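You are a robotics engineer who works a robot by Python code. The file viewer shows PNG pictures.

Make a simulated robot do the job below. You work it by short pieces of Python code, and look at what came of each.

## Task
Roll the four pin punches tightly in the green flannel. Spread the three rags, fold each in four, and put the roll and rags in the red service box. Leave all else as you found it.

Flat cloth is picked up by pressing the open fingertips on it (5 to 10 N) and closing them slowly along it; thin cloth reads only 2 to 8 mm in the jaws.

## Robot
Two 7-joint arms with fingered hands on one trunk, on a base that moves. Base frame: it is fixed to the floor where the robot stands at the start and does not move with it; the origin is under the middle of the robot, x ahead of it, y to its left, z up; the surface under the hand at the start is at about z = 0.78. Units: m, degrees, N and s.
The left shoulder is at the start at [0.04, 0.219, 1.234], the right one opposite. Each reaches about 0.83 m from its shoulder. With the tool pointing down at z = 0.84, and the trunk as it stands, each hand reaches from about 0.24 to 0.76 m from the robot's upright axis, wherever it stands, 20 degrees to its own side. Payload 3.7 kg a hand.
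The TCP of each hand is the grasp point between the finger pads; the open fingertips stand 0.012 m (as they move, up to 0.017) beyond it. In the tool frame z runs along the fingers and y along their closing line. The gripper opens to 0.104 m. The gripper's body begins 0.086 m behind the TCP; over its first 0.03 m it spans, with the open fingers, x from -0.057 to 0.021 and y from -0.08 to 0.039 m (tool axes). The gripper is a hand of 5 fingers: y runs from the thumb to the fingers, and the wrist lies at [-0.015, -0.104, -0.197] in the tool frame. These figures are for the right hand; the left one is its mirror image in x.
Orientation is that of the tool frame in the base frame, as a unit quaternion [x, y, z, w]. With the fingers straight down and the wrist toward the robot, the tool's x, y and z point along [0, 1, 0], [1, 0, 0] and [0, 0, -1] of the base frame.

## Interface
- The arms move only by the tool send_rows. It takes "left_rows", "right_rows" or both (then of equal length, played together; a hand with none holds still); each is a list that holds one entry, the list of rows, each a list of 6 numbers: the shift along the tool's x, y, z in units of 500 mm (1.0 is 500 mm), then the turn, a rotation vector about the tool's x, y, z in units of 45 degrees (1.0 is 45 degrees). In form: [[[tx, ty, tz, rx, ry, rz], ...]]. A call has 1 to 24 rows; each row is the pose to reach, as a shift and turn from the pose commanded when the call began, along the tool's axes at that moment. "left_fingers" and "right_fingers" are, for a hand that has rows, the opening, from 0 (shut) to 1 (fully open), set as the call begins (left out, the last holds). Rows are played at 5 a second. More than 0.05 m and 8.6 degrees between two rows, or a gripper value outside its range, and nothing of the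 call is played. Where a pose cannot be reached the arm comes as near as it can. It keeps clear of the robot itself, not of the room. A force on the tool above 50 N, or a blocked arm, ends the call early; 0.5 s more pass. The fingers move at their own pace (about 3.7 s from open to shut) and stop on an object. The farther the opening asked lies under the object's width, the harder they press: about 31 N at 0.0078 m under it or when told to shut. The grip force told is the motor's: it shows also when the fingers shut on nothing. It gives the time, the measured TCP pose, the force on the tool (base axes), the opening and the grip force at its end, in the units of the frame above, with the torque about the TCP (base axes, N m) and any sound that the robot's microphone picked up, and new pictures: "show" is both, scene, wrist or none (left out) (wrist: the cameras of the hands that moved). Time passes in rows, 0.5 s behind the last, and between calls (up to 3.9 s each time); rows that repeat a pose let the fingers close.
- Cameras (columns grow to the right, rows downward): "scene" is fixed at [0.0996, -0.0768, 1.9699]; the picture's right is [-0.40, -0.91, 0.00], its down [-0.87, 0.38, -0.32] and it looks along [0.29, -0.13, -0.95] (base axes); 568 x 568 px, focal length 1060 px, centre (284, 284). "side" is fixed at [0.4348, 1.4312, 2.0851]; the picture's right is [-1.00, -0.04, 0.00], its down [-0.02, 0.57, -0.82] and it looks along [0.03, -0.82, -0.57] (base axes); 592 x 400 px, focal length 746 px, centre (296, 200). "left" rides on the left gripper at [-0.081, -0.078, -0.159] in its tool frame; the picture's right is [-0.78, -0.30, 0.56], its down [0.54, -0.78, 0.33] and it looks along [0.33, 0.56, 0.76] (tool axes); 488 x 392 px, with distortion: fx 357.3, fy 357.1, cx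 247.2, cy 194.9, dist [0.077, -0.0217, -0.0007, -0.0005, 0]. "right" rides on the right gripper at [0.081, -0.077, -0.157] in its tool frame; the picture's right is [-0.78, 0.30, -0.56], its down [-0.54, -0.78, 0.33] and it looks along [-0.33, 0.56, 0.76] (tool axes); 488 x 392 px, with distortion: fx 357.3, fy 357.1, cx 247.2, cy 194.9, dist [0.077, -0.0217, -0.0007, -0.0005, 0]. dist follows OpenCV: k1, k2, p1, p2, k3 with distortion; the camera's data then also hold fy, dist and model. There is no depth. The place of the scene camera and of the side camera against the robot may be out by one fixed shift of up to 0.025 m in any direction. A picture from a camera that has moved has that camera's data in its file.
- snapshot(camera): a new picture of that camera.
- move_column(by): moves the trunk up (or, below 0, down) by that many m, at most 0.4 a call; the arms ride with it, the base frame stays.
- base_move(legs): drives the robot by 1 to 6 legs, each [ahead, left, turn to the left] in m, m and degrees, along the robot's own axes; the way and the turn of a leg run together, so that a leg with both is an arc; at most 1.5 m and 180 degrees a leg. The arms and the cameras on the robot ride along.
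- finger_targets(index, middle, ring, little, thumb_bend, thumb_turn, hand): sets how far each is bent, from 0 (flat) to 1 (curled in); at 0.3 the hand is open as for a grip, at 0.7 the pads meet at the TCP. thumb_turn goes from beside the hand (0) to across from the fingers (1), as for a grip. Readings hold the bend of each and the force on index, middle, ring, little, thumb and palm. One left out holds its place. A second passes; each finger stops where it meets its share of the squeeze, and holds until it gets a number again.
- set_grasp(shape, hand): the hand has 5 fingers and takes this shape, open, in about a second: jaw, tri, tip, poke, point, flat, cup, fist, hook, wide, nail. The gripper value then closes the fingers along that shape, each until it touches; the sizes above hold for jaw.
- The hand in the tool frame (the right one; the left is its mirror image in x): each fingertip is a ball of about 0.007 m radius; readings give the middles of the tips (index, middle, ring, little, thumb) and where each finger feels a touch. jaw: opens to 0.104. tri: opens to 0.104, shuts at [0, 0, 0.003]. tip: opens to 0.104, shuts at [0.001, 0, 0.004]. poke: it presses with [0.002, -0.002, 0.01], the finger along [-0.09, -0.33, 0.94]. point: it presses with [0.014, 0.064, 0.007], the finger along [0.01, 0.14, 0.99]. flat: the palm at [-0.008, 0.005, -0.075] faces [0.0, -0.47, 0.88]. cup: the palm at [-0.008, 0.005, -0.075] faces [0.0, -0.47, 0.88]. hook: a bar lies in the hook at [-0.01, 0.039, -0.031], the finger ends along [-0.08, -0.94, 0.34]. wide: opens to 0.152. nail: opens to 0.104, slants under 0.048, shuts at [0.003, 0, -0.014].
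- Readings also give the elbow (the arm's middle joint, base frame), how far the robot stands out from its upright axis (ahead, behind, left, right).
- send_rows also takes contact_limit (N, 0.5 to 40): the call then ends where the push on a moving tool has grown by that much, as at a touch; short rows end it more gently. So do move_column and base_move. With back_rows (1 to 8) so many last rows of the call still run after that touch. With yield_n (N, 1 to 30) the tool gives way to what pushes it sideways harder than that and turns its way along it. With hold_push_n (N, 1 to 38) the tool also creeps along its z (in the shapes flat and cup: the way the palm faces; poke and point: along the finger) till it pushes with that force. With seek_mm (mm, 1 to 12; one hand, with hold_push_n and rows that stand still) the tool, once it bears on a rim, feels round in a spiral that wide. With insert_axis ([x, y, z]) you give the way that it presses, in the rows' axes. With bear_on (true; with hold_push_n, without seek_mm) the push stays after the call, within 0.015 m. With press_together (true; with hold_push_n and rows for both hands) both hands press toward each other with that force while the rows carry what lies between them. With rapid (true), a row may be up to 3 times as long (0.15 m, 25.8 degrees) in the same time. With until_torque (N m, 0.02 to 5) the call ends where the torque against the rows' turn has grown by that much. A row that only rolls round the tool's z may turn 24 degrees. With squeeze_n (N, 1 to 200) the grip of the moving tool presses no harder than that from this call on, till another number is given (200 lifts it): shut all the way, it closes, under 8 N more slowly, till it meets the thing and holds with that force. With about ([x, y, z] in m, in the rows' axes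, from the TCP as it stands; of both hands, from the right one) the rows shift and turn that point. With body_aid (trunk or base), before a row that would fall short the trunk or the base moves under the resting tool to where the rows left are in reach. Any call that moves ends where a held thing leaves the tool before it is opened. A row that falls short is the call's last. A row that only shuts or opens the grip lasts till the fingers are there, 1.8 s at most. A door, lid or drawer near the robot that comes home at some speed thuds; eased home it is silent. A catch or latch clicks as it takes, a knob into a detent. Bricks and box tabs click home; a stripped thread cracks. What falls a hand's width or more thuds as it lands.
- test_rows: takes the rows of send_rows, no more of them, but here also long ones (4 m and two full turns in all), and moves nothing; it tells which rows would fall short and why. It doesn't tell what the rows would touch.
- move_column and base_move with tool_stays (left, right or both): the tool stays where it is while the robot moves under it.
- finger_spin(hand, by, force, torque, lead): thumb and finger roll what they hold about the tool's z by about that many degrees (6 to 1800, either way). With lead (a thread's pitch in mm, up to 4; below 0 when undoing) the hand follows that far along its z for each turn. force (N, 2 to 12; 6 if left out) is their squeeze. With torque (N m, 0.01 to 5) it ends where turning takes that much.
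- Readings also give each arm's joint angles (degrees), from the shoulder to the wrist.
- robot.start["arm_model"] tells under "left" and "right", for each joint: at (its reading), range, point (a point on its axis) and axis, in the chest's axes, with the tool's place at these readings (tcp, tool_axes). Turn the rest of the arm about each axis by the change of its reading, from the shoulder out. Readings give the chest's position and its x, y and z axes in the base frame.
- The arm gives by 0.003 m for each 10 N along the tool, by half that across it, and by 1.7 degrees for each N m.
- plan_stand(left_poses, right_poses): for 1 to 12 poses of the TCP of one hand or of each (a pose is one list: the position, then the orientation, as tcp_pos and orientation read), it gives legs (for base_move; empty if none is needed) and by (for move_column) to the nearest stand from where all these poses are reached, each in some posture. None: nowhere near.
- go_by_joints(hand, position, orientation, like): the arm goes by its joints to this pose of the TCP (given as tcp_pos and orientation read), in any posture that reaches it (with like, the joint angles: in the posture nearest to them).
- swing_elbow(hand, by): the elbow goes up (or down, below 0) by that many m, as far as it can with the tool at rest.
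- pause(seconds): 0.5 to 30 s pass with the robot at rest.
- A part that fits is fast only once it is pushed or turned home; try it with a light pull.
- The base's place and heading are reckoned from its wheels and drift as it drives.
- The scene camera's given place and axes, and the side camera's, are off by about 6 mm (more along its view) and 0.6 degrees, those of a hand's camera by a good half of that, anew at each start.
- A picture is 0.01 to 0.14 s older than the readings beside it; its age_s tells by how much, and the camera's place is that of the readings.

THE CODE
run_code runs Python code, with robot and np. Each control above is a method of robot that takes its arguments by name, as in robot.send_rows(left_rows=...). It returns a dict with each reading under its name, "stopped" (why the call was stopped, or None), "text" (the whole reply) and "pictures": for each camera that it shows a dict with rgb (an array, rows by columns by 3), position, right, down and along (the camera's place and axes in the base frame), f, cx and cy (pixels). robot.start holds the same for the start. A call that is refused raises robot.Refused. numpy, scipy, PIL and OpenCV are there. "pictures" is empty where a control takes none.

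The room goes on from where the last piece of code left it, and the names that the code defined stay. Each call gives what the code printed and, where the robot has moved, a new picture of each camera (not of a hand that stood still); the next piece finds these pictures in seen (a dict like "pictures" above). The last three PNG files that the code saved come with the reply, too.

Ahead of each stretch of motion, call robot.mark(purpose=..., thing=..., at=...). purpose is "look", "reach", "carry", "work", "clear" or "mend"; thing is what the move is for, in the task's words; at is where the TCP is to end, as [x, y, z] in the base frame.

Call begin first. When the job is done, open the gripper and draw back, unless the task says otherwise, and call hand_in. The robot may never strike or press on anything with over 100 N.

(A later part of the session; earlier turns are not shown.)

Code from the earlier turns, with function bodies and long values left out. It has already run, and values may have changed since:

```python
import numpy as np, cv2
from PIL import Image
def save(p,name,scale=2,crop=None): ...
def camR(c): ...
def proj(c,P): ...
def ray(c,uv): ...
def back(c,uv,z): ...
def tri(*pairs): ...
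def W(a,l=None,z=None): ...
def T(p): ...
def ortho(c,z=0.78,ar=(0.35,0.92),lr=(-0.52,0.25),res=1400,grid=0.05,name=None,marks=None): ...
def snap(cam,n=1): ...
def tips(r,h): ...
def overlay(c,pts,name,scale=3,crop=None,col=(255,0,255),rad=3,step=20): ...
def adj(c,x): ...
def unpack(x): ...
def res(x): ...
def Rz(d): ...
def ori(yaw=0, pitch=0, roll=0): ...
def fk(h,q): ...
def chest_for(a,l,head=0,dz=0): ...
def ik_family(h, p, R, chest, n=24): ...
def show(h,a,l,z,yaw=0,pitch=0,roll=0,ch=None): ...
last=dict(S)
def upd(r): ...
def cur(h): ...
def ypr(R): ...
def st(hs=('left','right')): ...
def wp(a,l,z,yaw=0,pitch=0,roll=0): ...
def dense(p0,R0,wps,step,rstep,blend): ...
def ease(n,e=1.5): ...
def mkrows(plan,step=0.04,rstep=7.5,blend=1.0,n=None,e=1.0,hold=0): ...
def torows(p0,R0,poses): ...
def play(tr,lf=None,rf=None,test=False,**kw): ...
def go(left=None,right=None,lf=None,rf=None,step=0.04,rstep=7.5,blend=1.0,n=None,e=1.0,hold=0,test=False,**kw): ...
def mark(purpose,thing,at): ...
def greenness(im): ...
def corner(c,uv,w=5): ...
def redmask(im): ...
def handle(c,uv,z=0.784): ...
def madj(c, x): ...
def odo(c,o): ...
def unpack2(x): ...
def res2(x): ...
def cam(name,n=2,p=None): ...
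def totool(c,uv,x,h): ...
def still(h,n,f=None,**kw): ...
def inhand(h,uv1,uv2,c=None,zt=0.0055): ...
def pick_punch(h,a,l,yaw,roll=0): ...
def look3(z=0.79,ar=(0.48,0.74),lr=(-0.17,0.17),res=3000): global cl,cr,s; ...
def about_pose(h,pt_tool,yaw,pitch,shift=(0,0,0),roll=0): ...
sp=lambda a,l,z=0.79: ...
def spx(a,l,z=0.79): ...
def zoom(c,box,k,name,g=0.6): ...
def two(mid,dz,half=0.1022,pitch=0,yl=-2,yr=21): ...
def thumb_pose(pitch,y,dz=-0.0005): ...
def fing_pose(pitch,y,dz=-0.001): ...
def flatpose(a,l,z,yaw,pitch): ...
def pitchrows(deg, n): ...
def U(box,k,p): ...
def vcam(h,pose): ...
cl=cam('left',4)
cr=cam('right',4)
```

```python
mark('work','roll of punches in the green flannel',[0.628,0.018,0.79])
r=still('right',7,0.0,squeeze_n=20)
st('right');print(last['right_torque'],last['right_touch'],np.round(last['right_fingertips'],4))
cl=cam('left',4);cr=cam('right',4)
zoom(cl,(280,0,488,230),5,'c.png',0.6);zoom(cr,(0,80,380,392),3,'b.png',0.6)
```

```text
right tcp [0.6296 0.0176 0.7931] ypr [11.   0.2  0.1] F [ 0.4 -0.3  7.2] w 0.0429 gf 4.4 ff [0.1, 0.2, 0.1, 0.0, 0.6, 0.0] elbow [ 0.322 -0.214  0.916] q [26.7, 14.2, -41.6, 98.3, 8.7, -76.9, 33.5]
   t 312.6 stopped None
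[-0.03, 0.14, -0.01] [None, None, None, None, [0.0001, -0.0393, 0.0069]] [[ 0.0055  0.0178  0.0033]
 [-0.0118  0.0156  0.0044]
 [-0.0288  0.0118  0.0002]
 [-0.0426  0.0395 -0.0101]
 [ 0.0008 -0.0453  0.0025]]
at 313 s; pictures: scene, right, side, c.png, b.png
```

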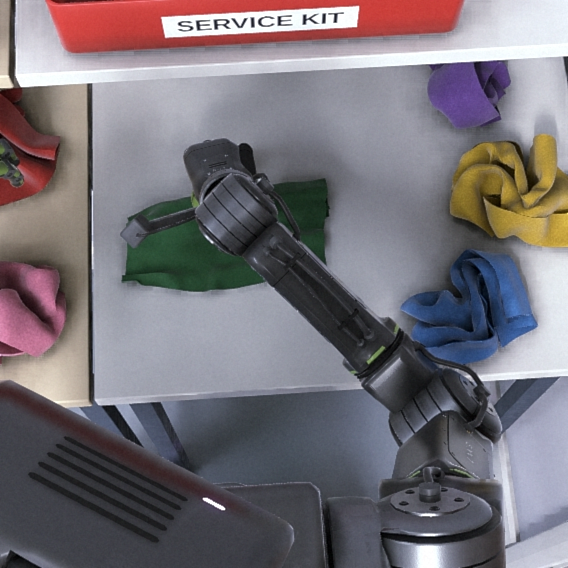

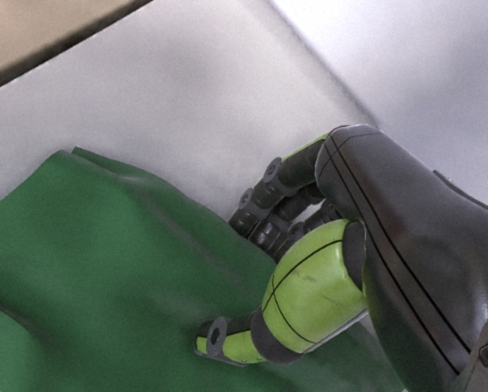

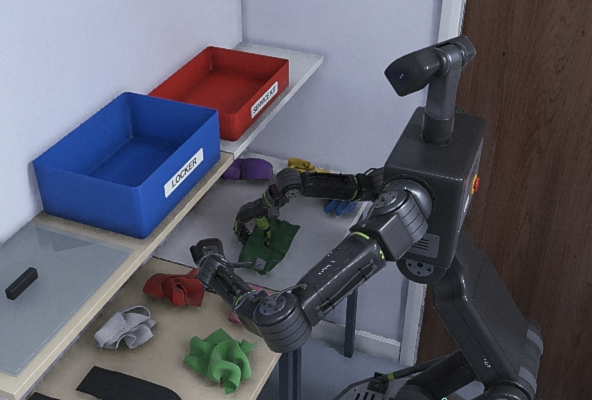

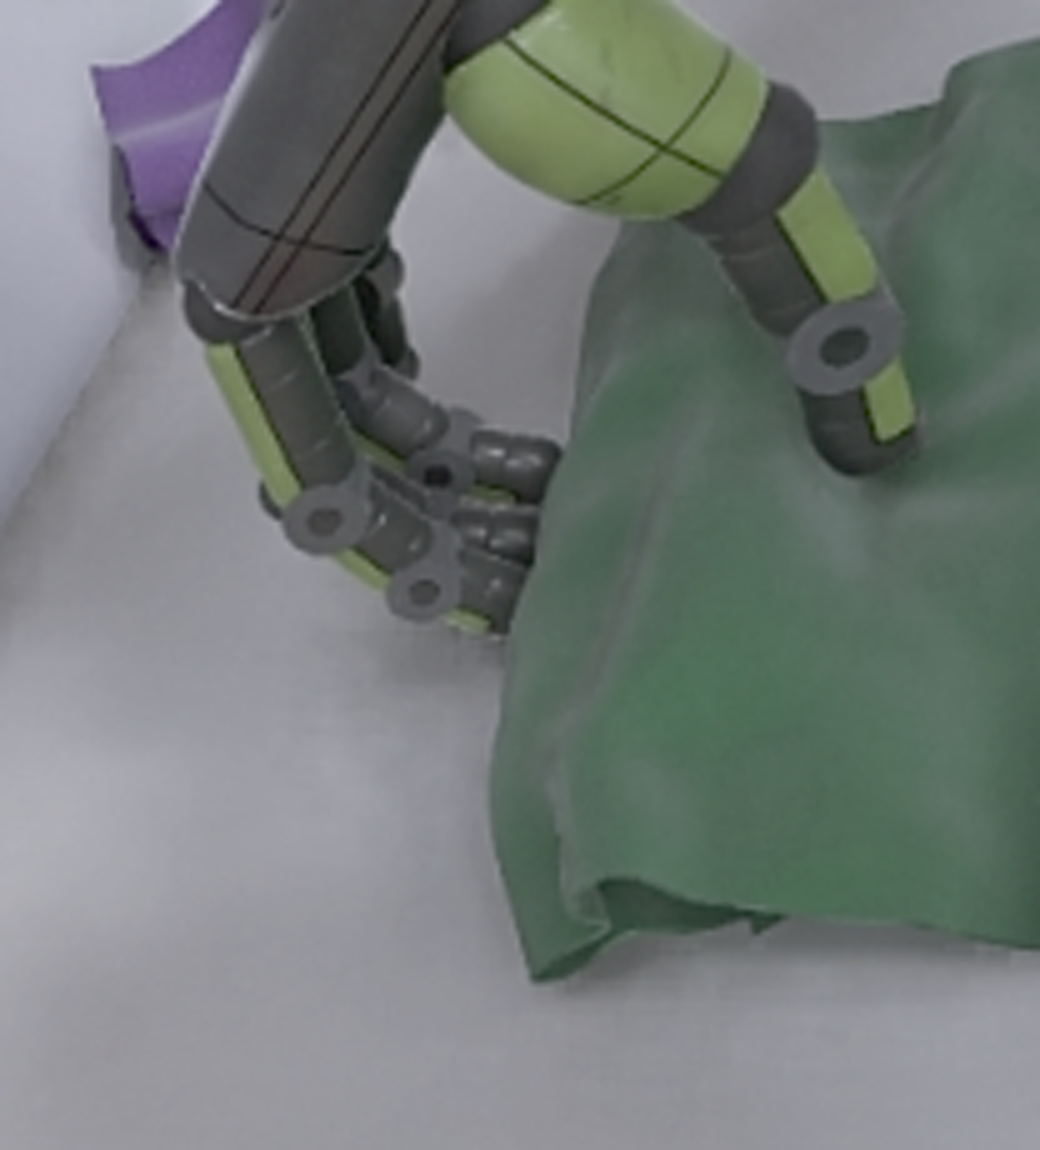

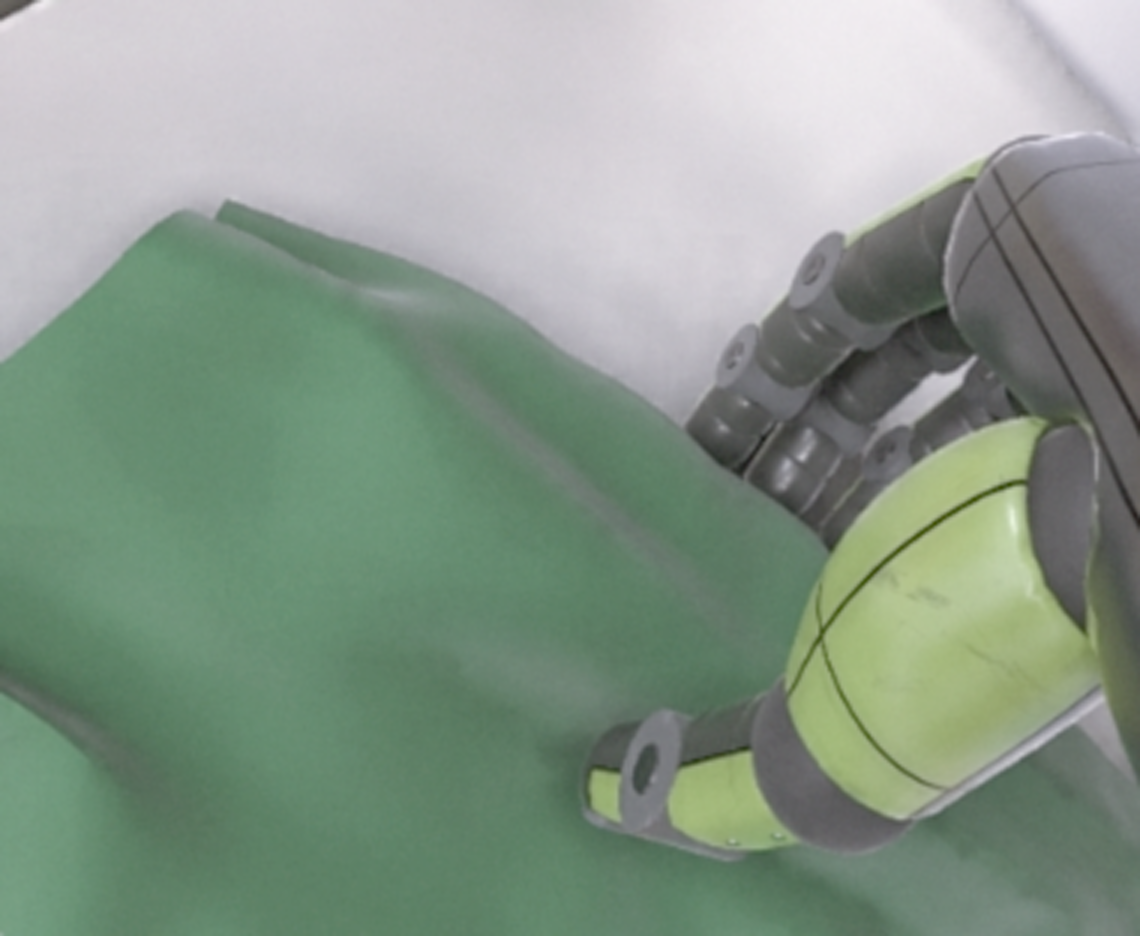

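```python
bl=(280,0);br=(0,80)
for nm,pl,pr in (('ridge end',(555,760),(385,290)),('corner low',(535,980),(228,200)),('corner hi',(600,920),(185,210)),('front bend',(492,800),(470,290))):
    p,e=tri((cl,U(bl,5,pl)),(cr,U(br,3,pr)));print(nm,np.round(T(p),4),np.round(e,4))
tp=tips(last,'right');print(np.round(T(tp.T).T,4))
print(proj(cl,tp),proj(cr,tp))
cl=cam('left',10);cr=cam('right',10);sd=cam('side',10)
def enh(c,box,k,name,lo=20,hi=130):
    im=c['rgb'][box[1]:box[3],box[0]:box[2]].astype(np.float32)
    im=cv2.GaussianBlur(im,(0,0),0.7)
    im=np.clip((im-lo)/(hi-lo),0,1)*255
    Image.fromarray(cv2.resize(im.astype(np.uint8),None,fx=k,fy=k,interpolation=cv2.INTER_CUBIC)).save(name)
enh(cl,(330,0,488,210),6,'c.png',15,110);enh(cr,(0,120,400,392),3,'b.png',20,130);enh(sd,(220,190,320,285),10,'o1.png',5,110)
```

```text
ridge end [0.616  0.0875 0.8037] [0.0014 0.0014]
corner low [0.6223 0.1157 0.782 ] [0.0017 0.0017]
corner hi [0.6082 0.1153 0.7941] [0.0002 0.0002]
front bend [0.6356 0.0782 0.7894] [0.0022 0.0022]
[[ 0.646   0.0264  0.7899]
 [ 0.6472  0.009   0.7887]
 [ 0.6467 -0.0084  0.7929]
 [ 0.6764 -0.0167  0.8033]
 [ 0.585   0.0098  0.7904]]
[[383.8547 122.9121]
 [387.683  112.2105]
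 [390.5772  97.6126]
 [361.3907  94.4191]
 [456.6336  89.7996]] [[238.4504 222.1717]
 [259.2294 240.3603]
 [283.5916 258.032 ]
 [320.477  226.3464]
 [207.4454 335.3323]]
at 313 s; pictures: c.png, b.png, o1.png
```

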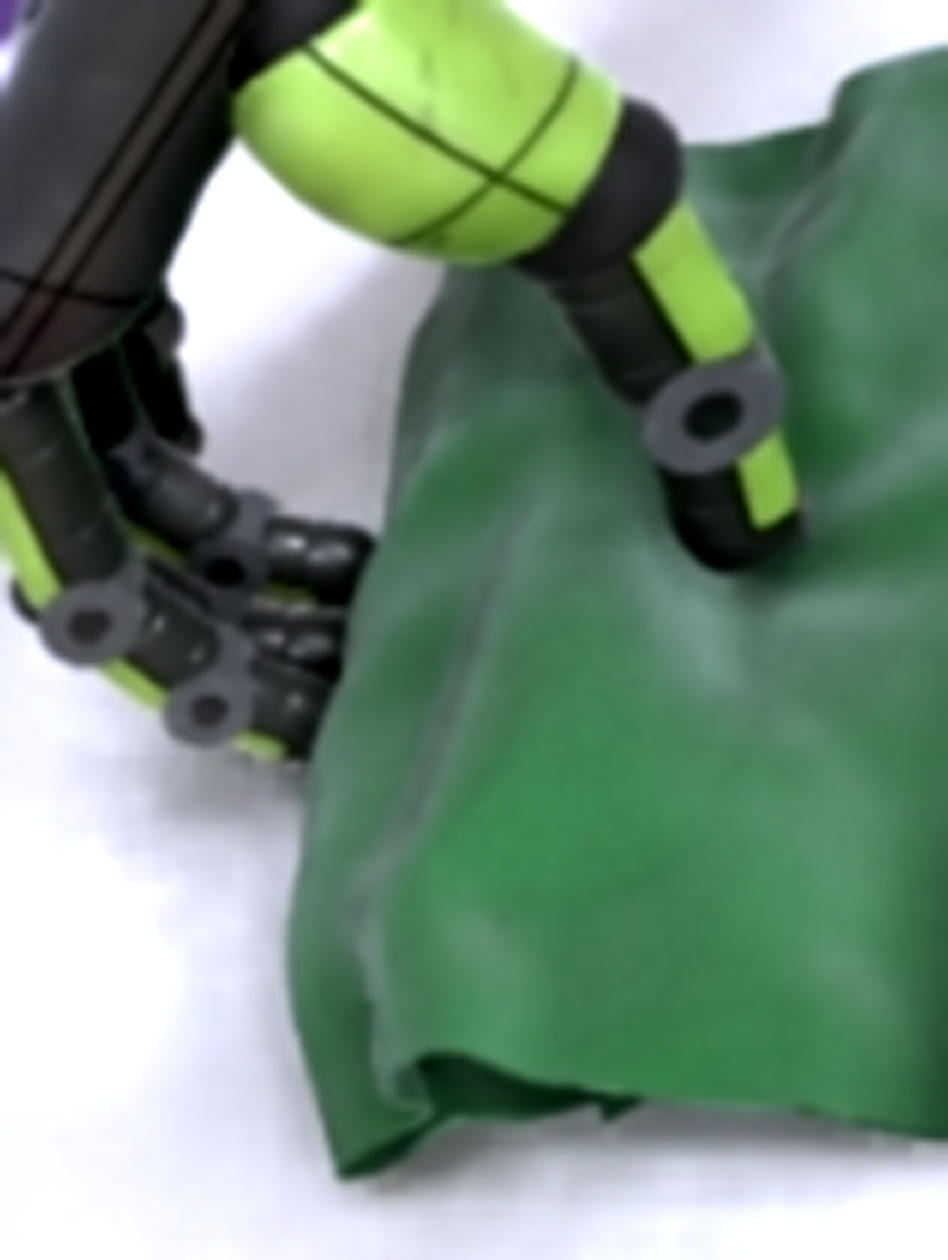

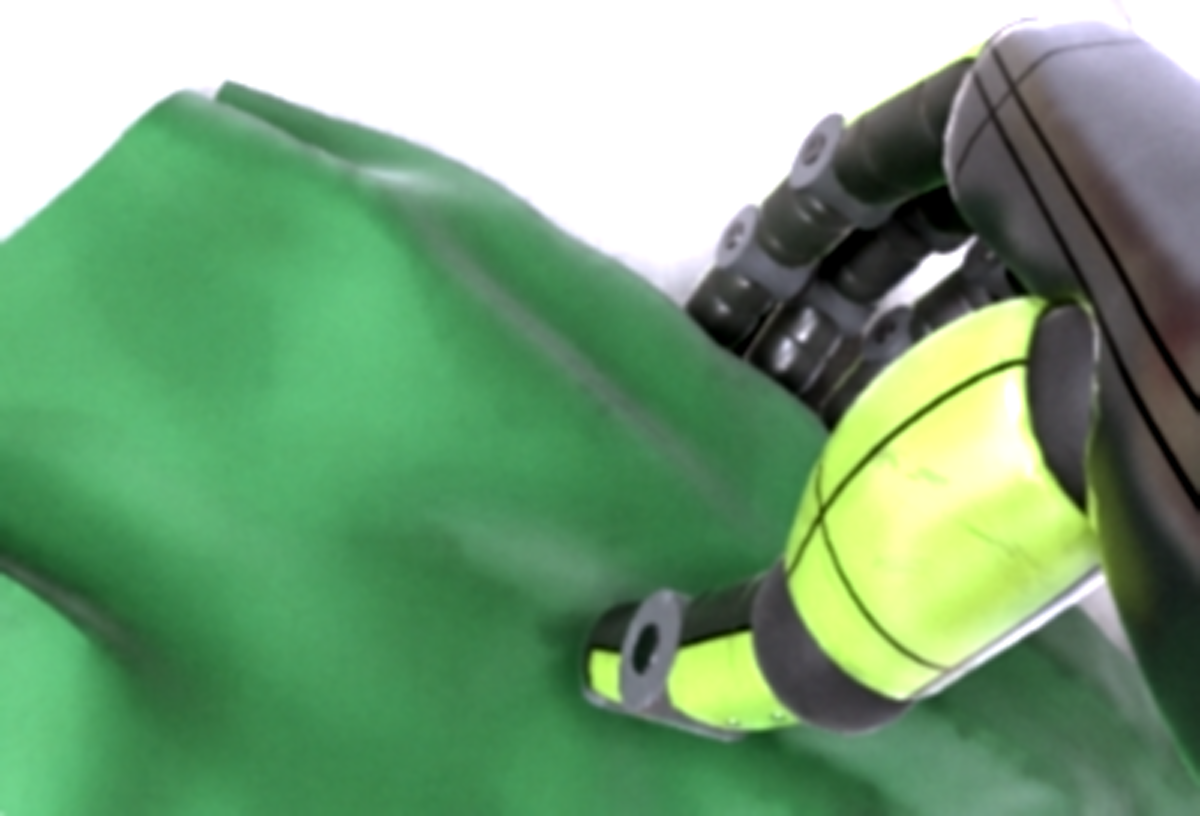

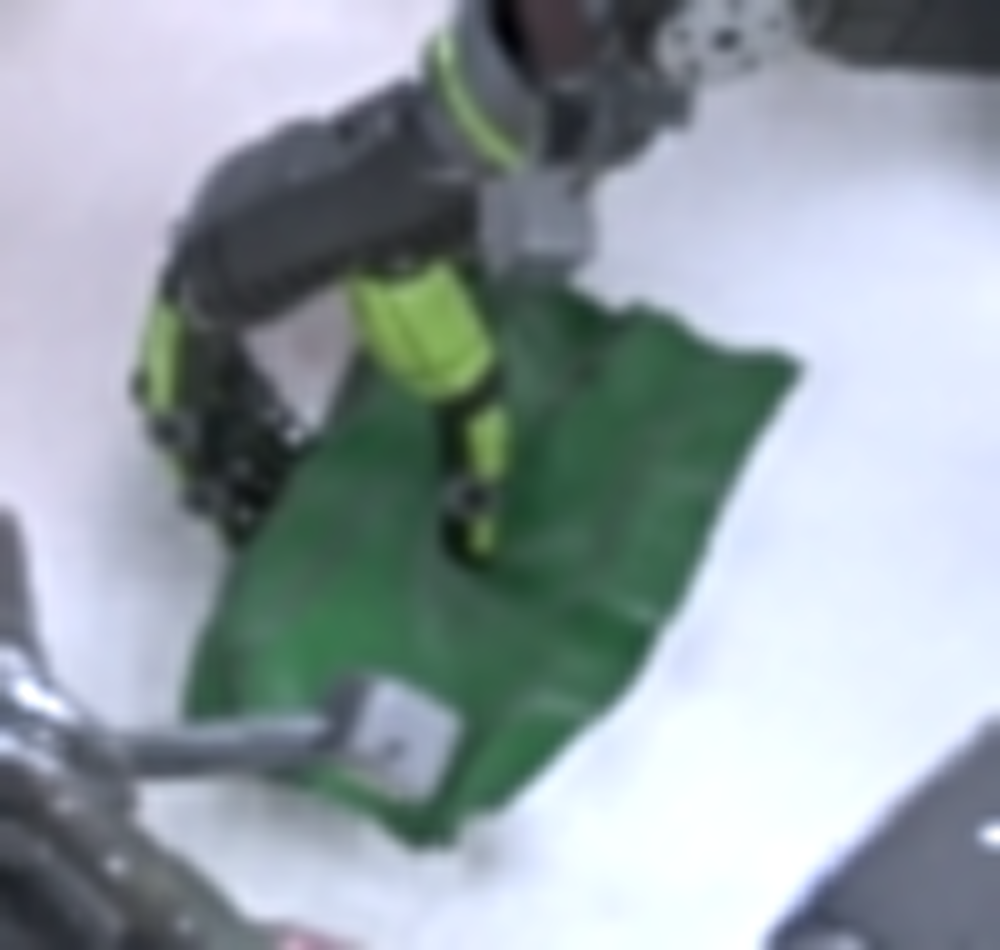

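```python
mark('carry','roll of punches in the green flannel',[0.628,0.018,0.803])
rows=[[0,0,-0.002*(i+1)/0.5,0,0,0] for i in range(7)]
r=upd(robot.send_rows(right_rows=[rows],right_fingers=0.0,squeeze_n=25))
st('right');print(last['right_torque'],last['right_touch'],np.round(last['right_fingertips'],4))
cl=cam('left',4);cr=cam('right',4)
enh(cl,(330,0,488,210),5,'c.png',15,130);enh(cr,(0,120,400,392),3,'b.png',20,150)
```

```text
right tcp [0.6281 0.0179 0.8027] ypr [11.1  0.2  0.3] F [ 0.2  0.4 -0.2] w 0.0151 gf 13.6 ff [0.0, 0.1, 0.1, 0.1, 0.0, 0.0] elbow [ 0.323 -0.214  0.917] q [27.0, 14.3, -41.3, 99.9, 9.1, -78.8, 33.4]
   t 314.5 stopped None
[-0.04, 0.01, -0.02] [None, None, None, None, [0.0001, -0.0393, 0.0069]] [[ 0.0056  0.001   0.0014]
 [-0.0111  0.0011  0.0021]
 [-0.0275  0.0111  0.0002]
 [-0.0426  0.0395 -0.0101]
 [ 0.0011 -0.0171  0.0013]]
at 315 s; pictures: scene, right, side, c.png, b.png
```

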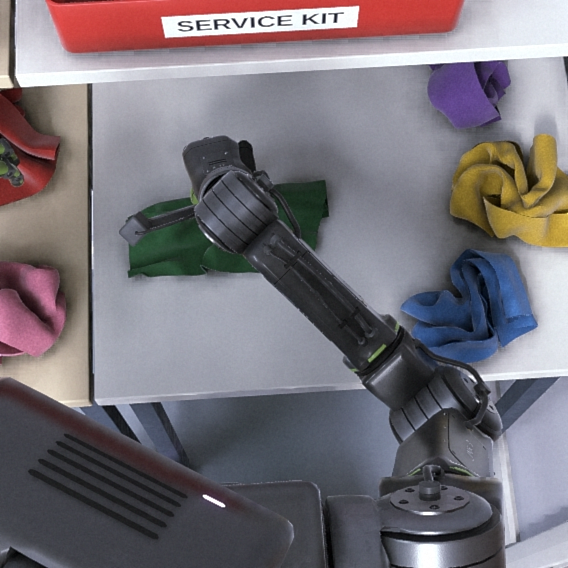

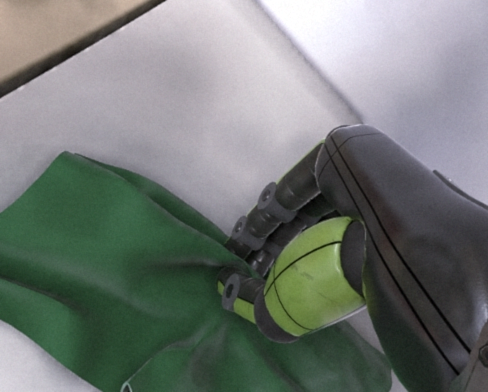

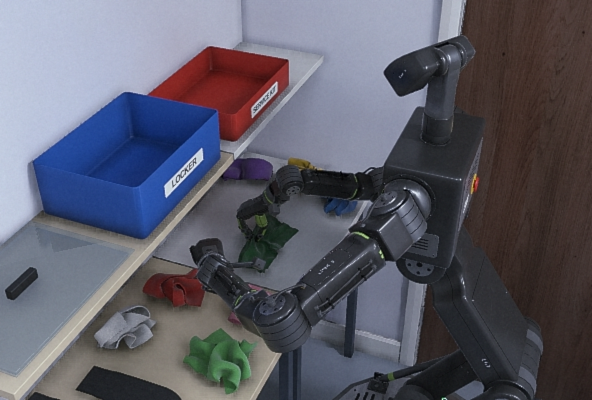

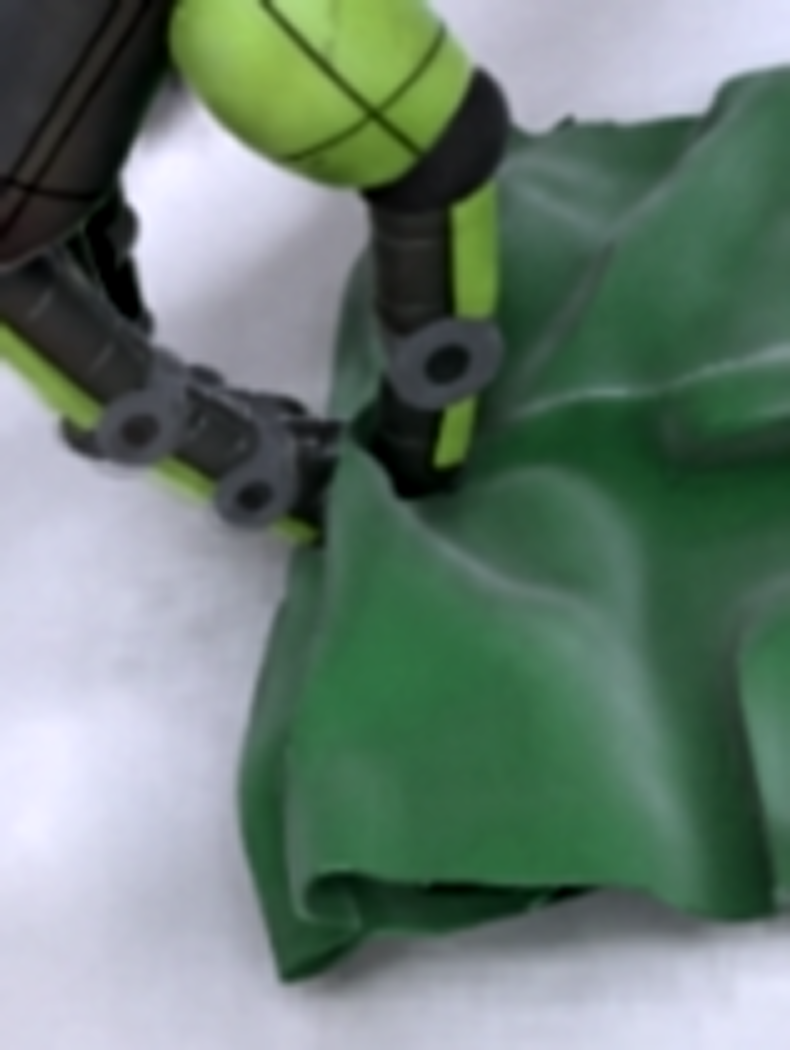

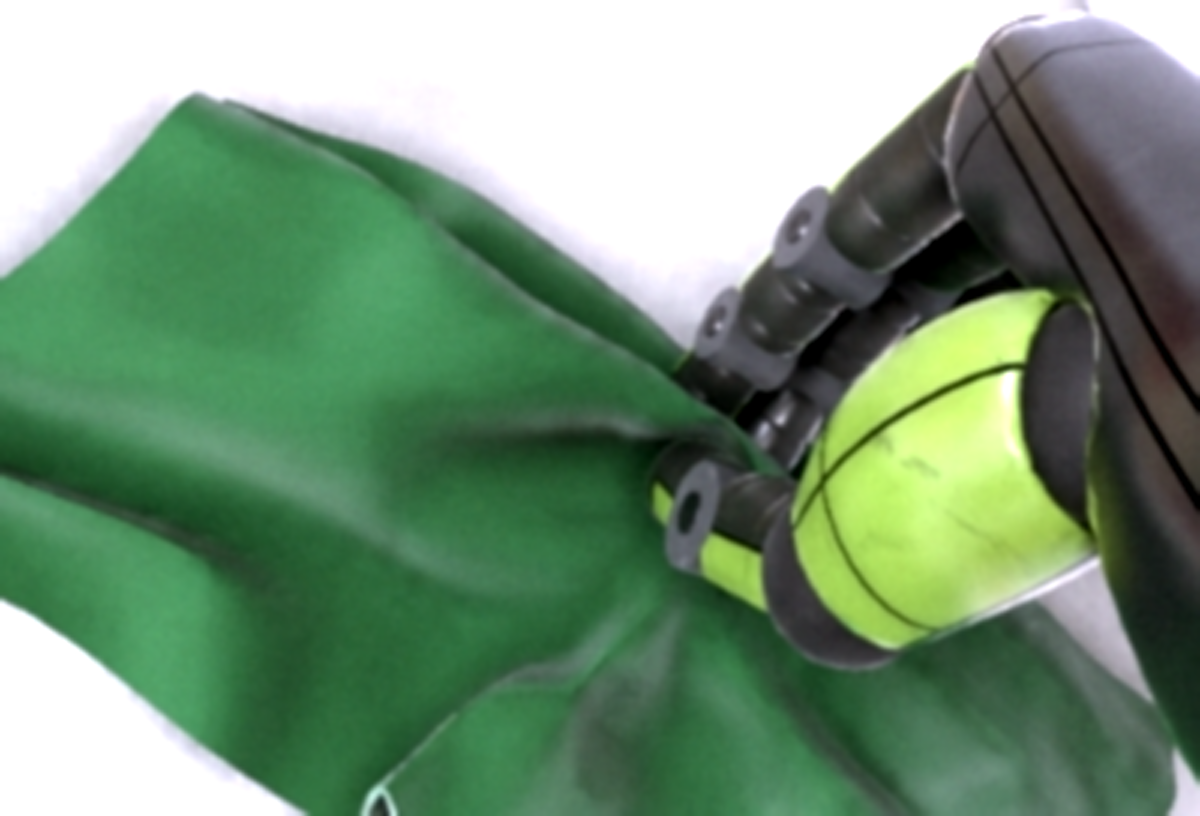

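```python
st('right');print(last['text'][:1800])
s=cam('scene',4);ortho(s,0.785,ar=(0.50,0.70),lr=(-0.15,0.15),res=3500,grid=0.02,name='o1.png')
```

```text
right tcp [0.6281 0.0179 0.8027] ypr [11.1  0.2  0.3] F [ 0.2  0.4 -0.2] w 0.0151 gf 13.6 ff [0.0, 0.1, 0.1, 0.1, 0.0, 0.0] elbow [ 0.323 -0.214  0.917] q [27.0, 14.3, -41.3, 99.9, 9.1, -78.8, 33.4]
   t 314.5 stopped None
clock: 314.5
left_tcp_pos: [0.6672, 0.0148, 0.8844]
left_orientation: [0.968, 0.126, 0.027, 0.216]
left_force: [0.2, 0.4, -0.1]
left_torque: [-0.02, 0.03, -0.04]
left_grip_width: 0.0372
left_grasp_force: 0.0
left_shape: jaw
left_bend: [0.56, 0.55, 0.56, 0.56, 0.55, 1.0]
left_finger forces: [0.0, 0.0, 0.0, 0.0, 0.0, 0.0]
left_fingertips: [[-0.0047, 0.0253, 0.004], [0.0115, 0.0257, 0.0033], [0.0272, 0.0259, 0.0011], [0.0416, 0.0284, -0.0125], [0.0003, -0.0267, 0.0032]]
left_joint angles: [57.2, 63.4, -79.4, 102.5, 116.6, -18.8, -50.7]
left_elbow: [0.4781, 0.425, 1.1029]
right_tcp_pos: [0.5953, -0.2011, 0.8027]
right_orientation: [0.762, 0.648, 0.003, 0.0]
right_force: [0.3, 0.3, -0.2]
right_torque: [-0.04, 0.01, -0.02]
right_grip_width: 0.0151
right_grasp_force: 13.6
right_shape: jaw
right_bend: [0.72, 0.72, 0.68, 0.46, 0.57, 1.0]
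right_finger forces: [0.0, 0.1, 0.1, 0.1, 0.0, 0.0]
right_fingertips: [[0.0056, 0.001, 0.0014], [-0.0111, 0.0011, 0.0021], [-0.0275, 0.0111, 0.0002], [-0.0426, 0.0395, -0.0101], [0.0011, -0.0171, 0.0013]]
right_joint angles: [27.0, 14.3, -41.3, 99.9, 9.1, -78.8, 33.4]
right_elbow: [0.2288, -0.313, 0.917]
right joints allow a turn about the tool's z of: [70.0, -150.0]
trunk travel left (down, up): [-0.423, 0.048]
robot x, y, heading: [0.144, 0.0217, -19.9]
stands out: [0.56, 0.33, 0.56, 0.35]
chest position: [0.1464, 0.021, 1.1859]
chest axes: [[0.94, -0.3413, -0.002], [0.3413, 0.94, -0.0012], [0.0023, 0.0004, 1.0]]
at 315 s; pictures: o1.png
```

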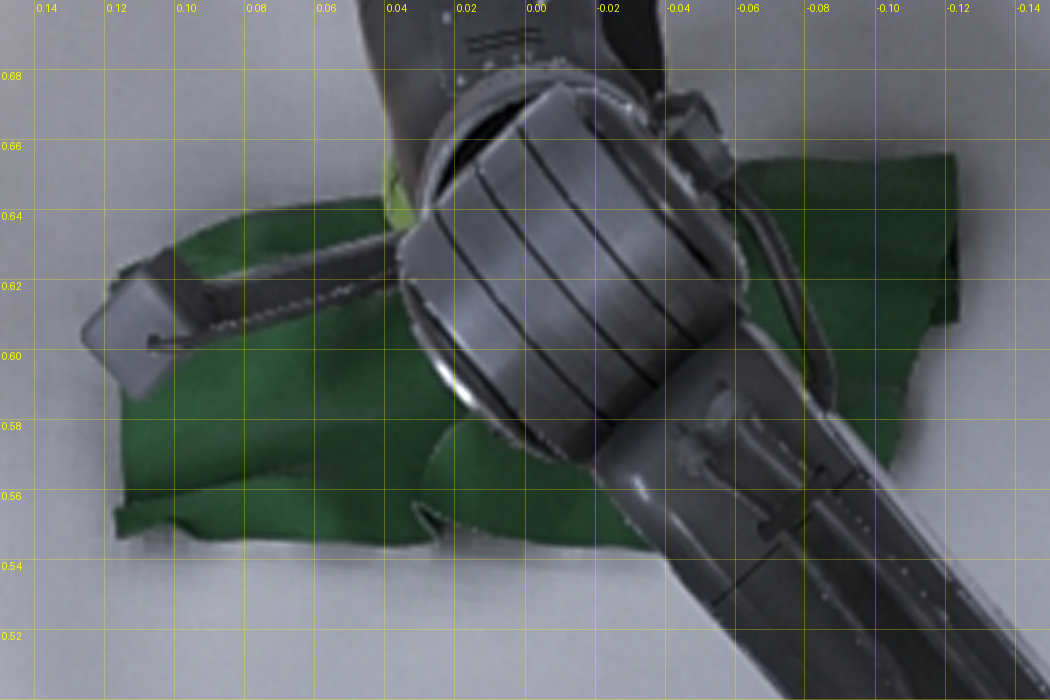

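```python
mark('carry','roll of punches in the green flannel',[0.628,0.018,0.82])
rows=[[0,0,-0.003*(i+1)/0.5,0,0,0] for i in range(6)]
r=upd(robot.send_rows(right_rows=[rows]))
st('right');print(last['right_torque'],last['right_touch'],np.round(last['right_fingertips'],4))
cl=cam('left',4);cr=cam('right',4)
enh(cl,(330,0,488,210),5,'c.png',15,130);enh(cr,(0,120,400,392),3,'b.png',20,150)
```

```text
right tcp [0.6279 0.0182 0.8202] ypr [11.1  0.2  0.3] F [ 0.6  0.6 -2.8] w 0.0005 gf 24.9 ff [0.0, 0.0, 0.0, 0.0, 0.0, 0.1] elbow [ 0.33  -0.214  0.92 ] q [28.2, 14.1, -40.7, 102.0, 9.9, -81.7, 33.1]
   t 316.5 stopped None
[-0.08, 0.07, -0.04] [None, None, None, None, [0.0001, -0.0393, 0.0069]] [[ 0.006  -0.0005  0.0028]
 [-0.0083 -0.002   0.0031]
 [-0.0271  0.006  -0.0009]
 [-0.0423  0.0383 -0.0117]
 [ 0.0014 -0.0139  0.0002]]
at 317 s; pictures: scene, right, side, c.png, b.png
```

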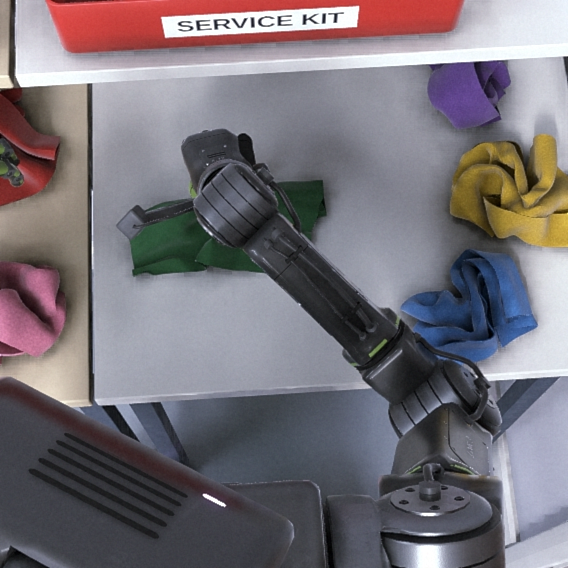

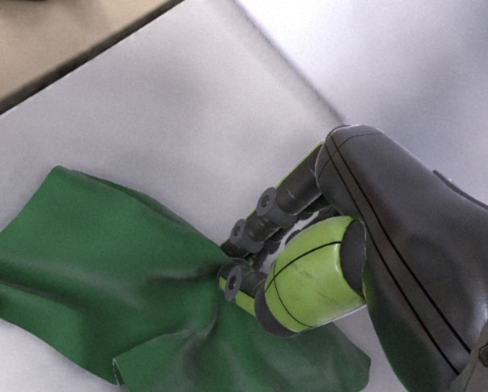

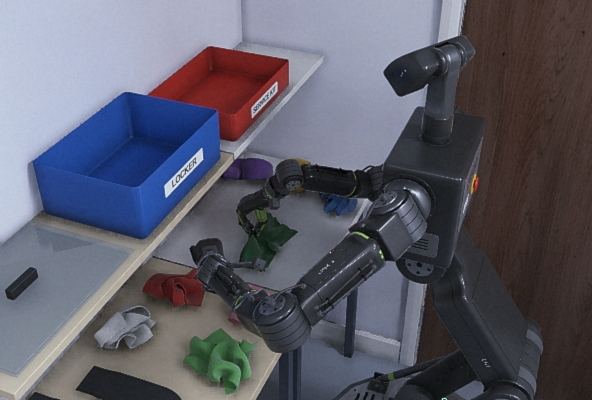

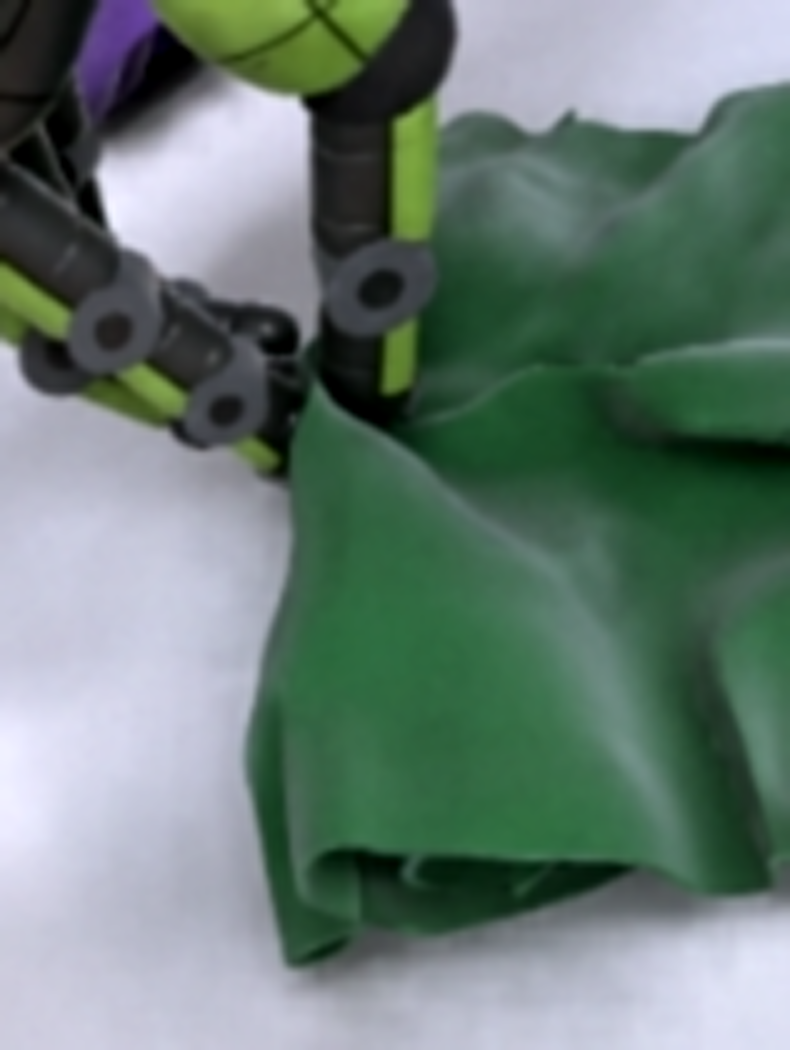

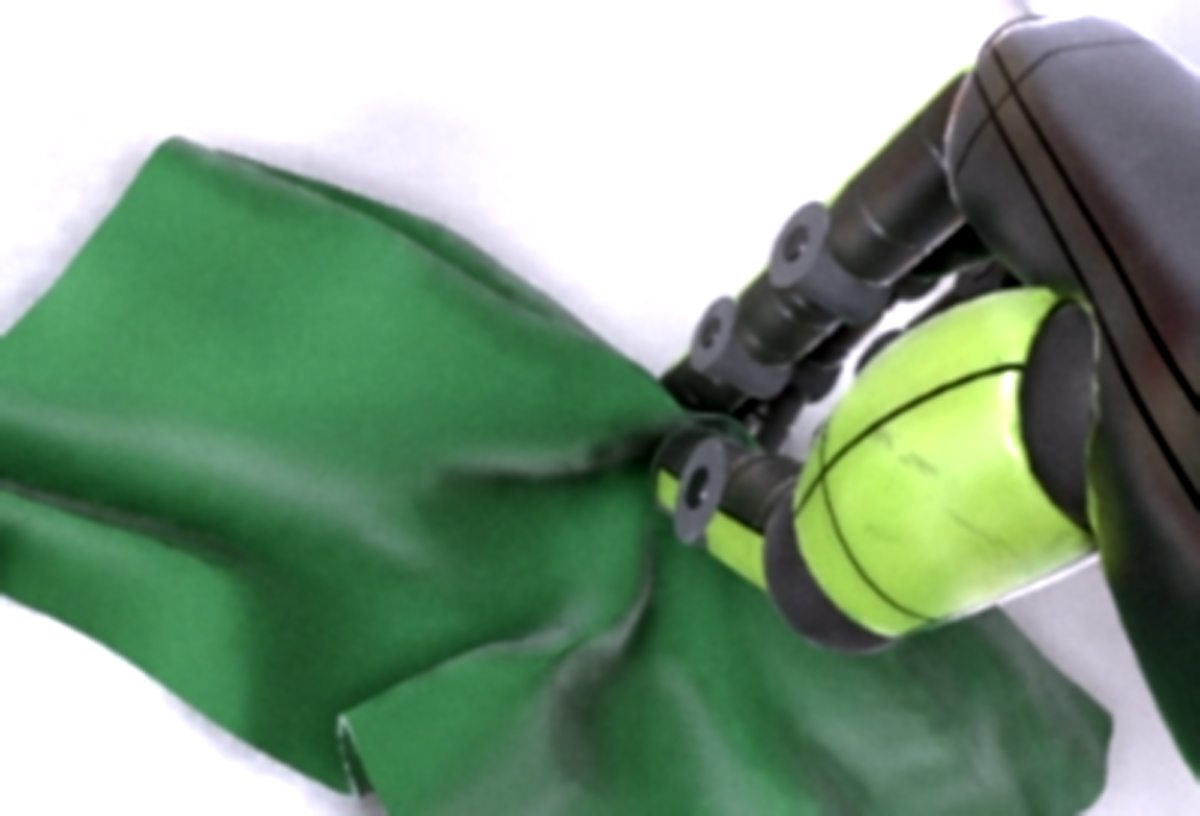

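```python
rows=[[0,0,-0.003*(i+1)/0.5,0,0,0] for i in range(4)]
r=upd(robot.send_rows(right_rows=[rows]))
st('right');print(last['right_torque'],np.round(last['right_fingertips'],4))
cl=cam('left',4);cr=cam('right',4)
enh(cl,(330,0,488,210),5,'c.png',5,110);enh(cr,(0,120,400,392),3,'b.png',20,150)
```

```text
right tcp [0.6283 0.0179 0.8312] ypr [11.1  0.3  0.2] F [ 0.   0.4 -4.2] w 0.0005 gf 25.0 ff [0.0, 0.0, 0.0, 0.1, 0.0, 0.0] elbow [ 0.333 -0.213  0.922] q [29.0, 14.0, -40.2, 103.1, 10.4, -83.5, 32.9]
   t 317.9 stopped None
[-0.05, -0.02, -0.03] [[ 0.006  -0.0005  0.0028]
 [-0.0083 -0.002   0.0031]
 [-0.0274  0.0023 -0.001 ]
 [-0.0434  0.0374 -0.0108]
 [ 0.0014 -0.0139  0.0002]]
at 318 s; pictures: scene, right, side, c.png, b.png
```

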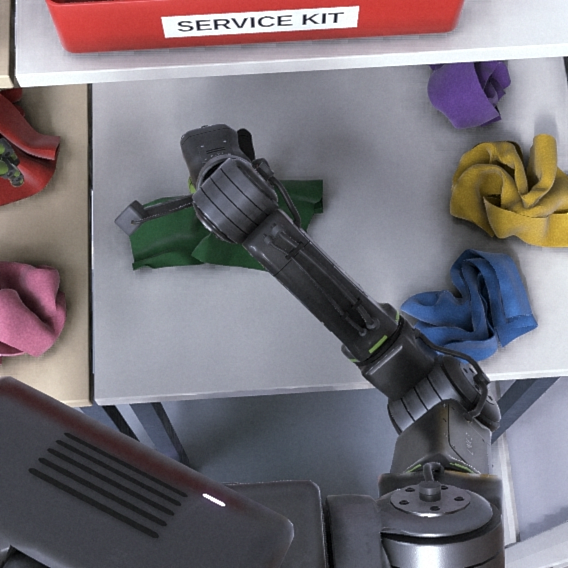

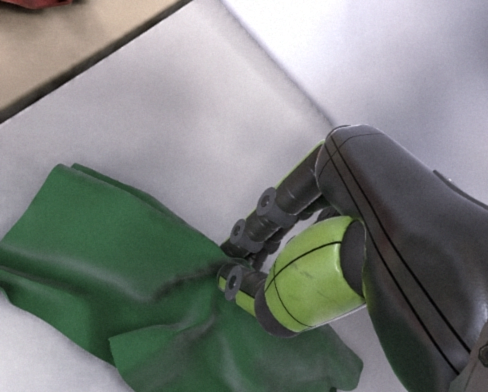

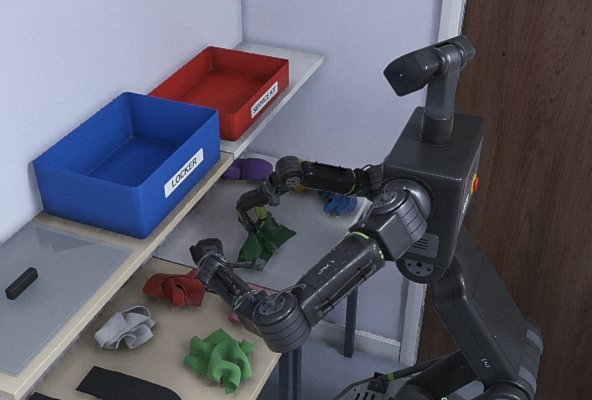

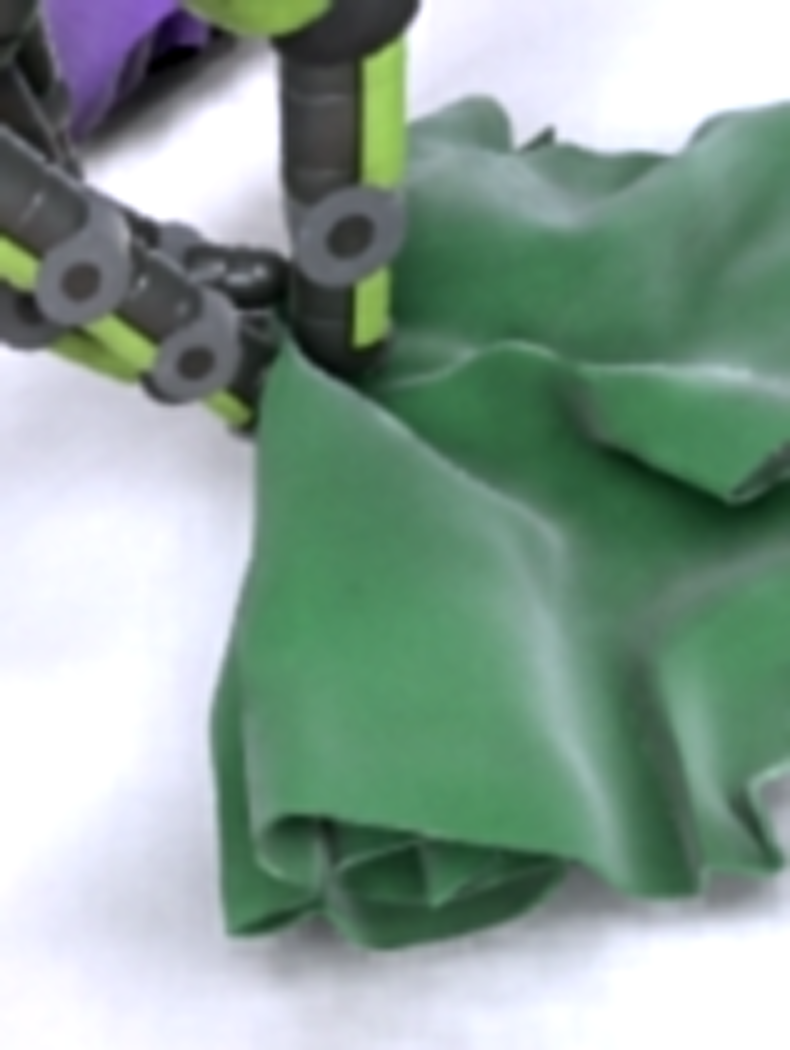

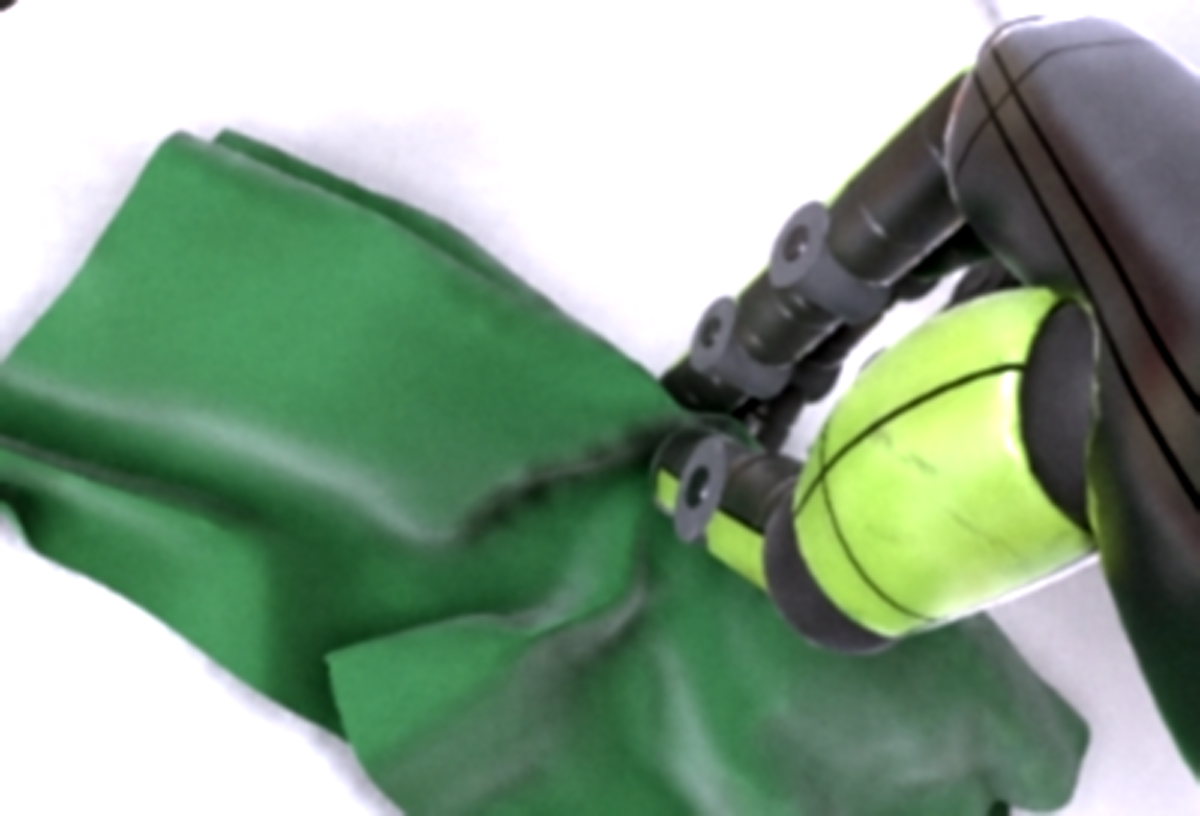

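```python
mark('carry','roll of punches in the green flannel',[0.628,0.018,0.85])
rows=[[0,0,-0.003*(i+1)/0.5,0,0,0] for i in range(6)]
r=upd(robot.send_rows(right_rows=[rows]))
st('right');print(last['right_torque'],np.round(last['right_fingertips'],4))
cl=cam('left',4);cr=cam('right',4);sd=cam('side',6)
enh(cl,(330,0,488,210),5,'c.png',5,130);enh(cr,(0,120,400,392),3,'b.png',20,170);enh(sd,(220,190,320,285),8,'o1.png',5,140)
```

```text
right tcp [0.6287 0.0184 0.8498] ypr [11.1  0.3  0.2] F [ 0.2  0.4 -4.8] w 0.0 gf 24.6 ff [0.0, 0.0, 0.0, 0.0, 0.1, 0.1] elbow [ 0.34  -0.211  0.926] q [30.5, 13.7, -39.6, 104.8, 11.3, -86.7, 32.7]
   t 319.7 stopped None
[-0.05, -0.02, -0.02] [[ 0.006   0.0006  0.0029]
 [-0.0102 -0.0031  0.0023]
 [-0.0268  0.0012 -0.0025]
 [-0.0438  0.0389 -0.0106]
 [ 0.0011 -0.0135  0.0011]]
at 320 s; pictures: scene, right, side, c.png, b.png, o1.png
```

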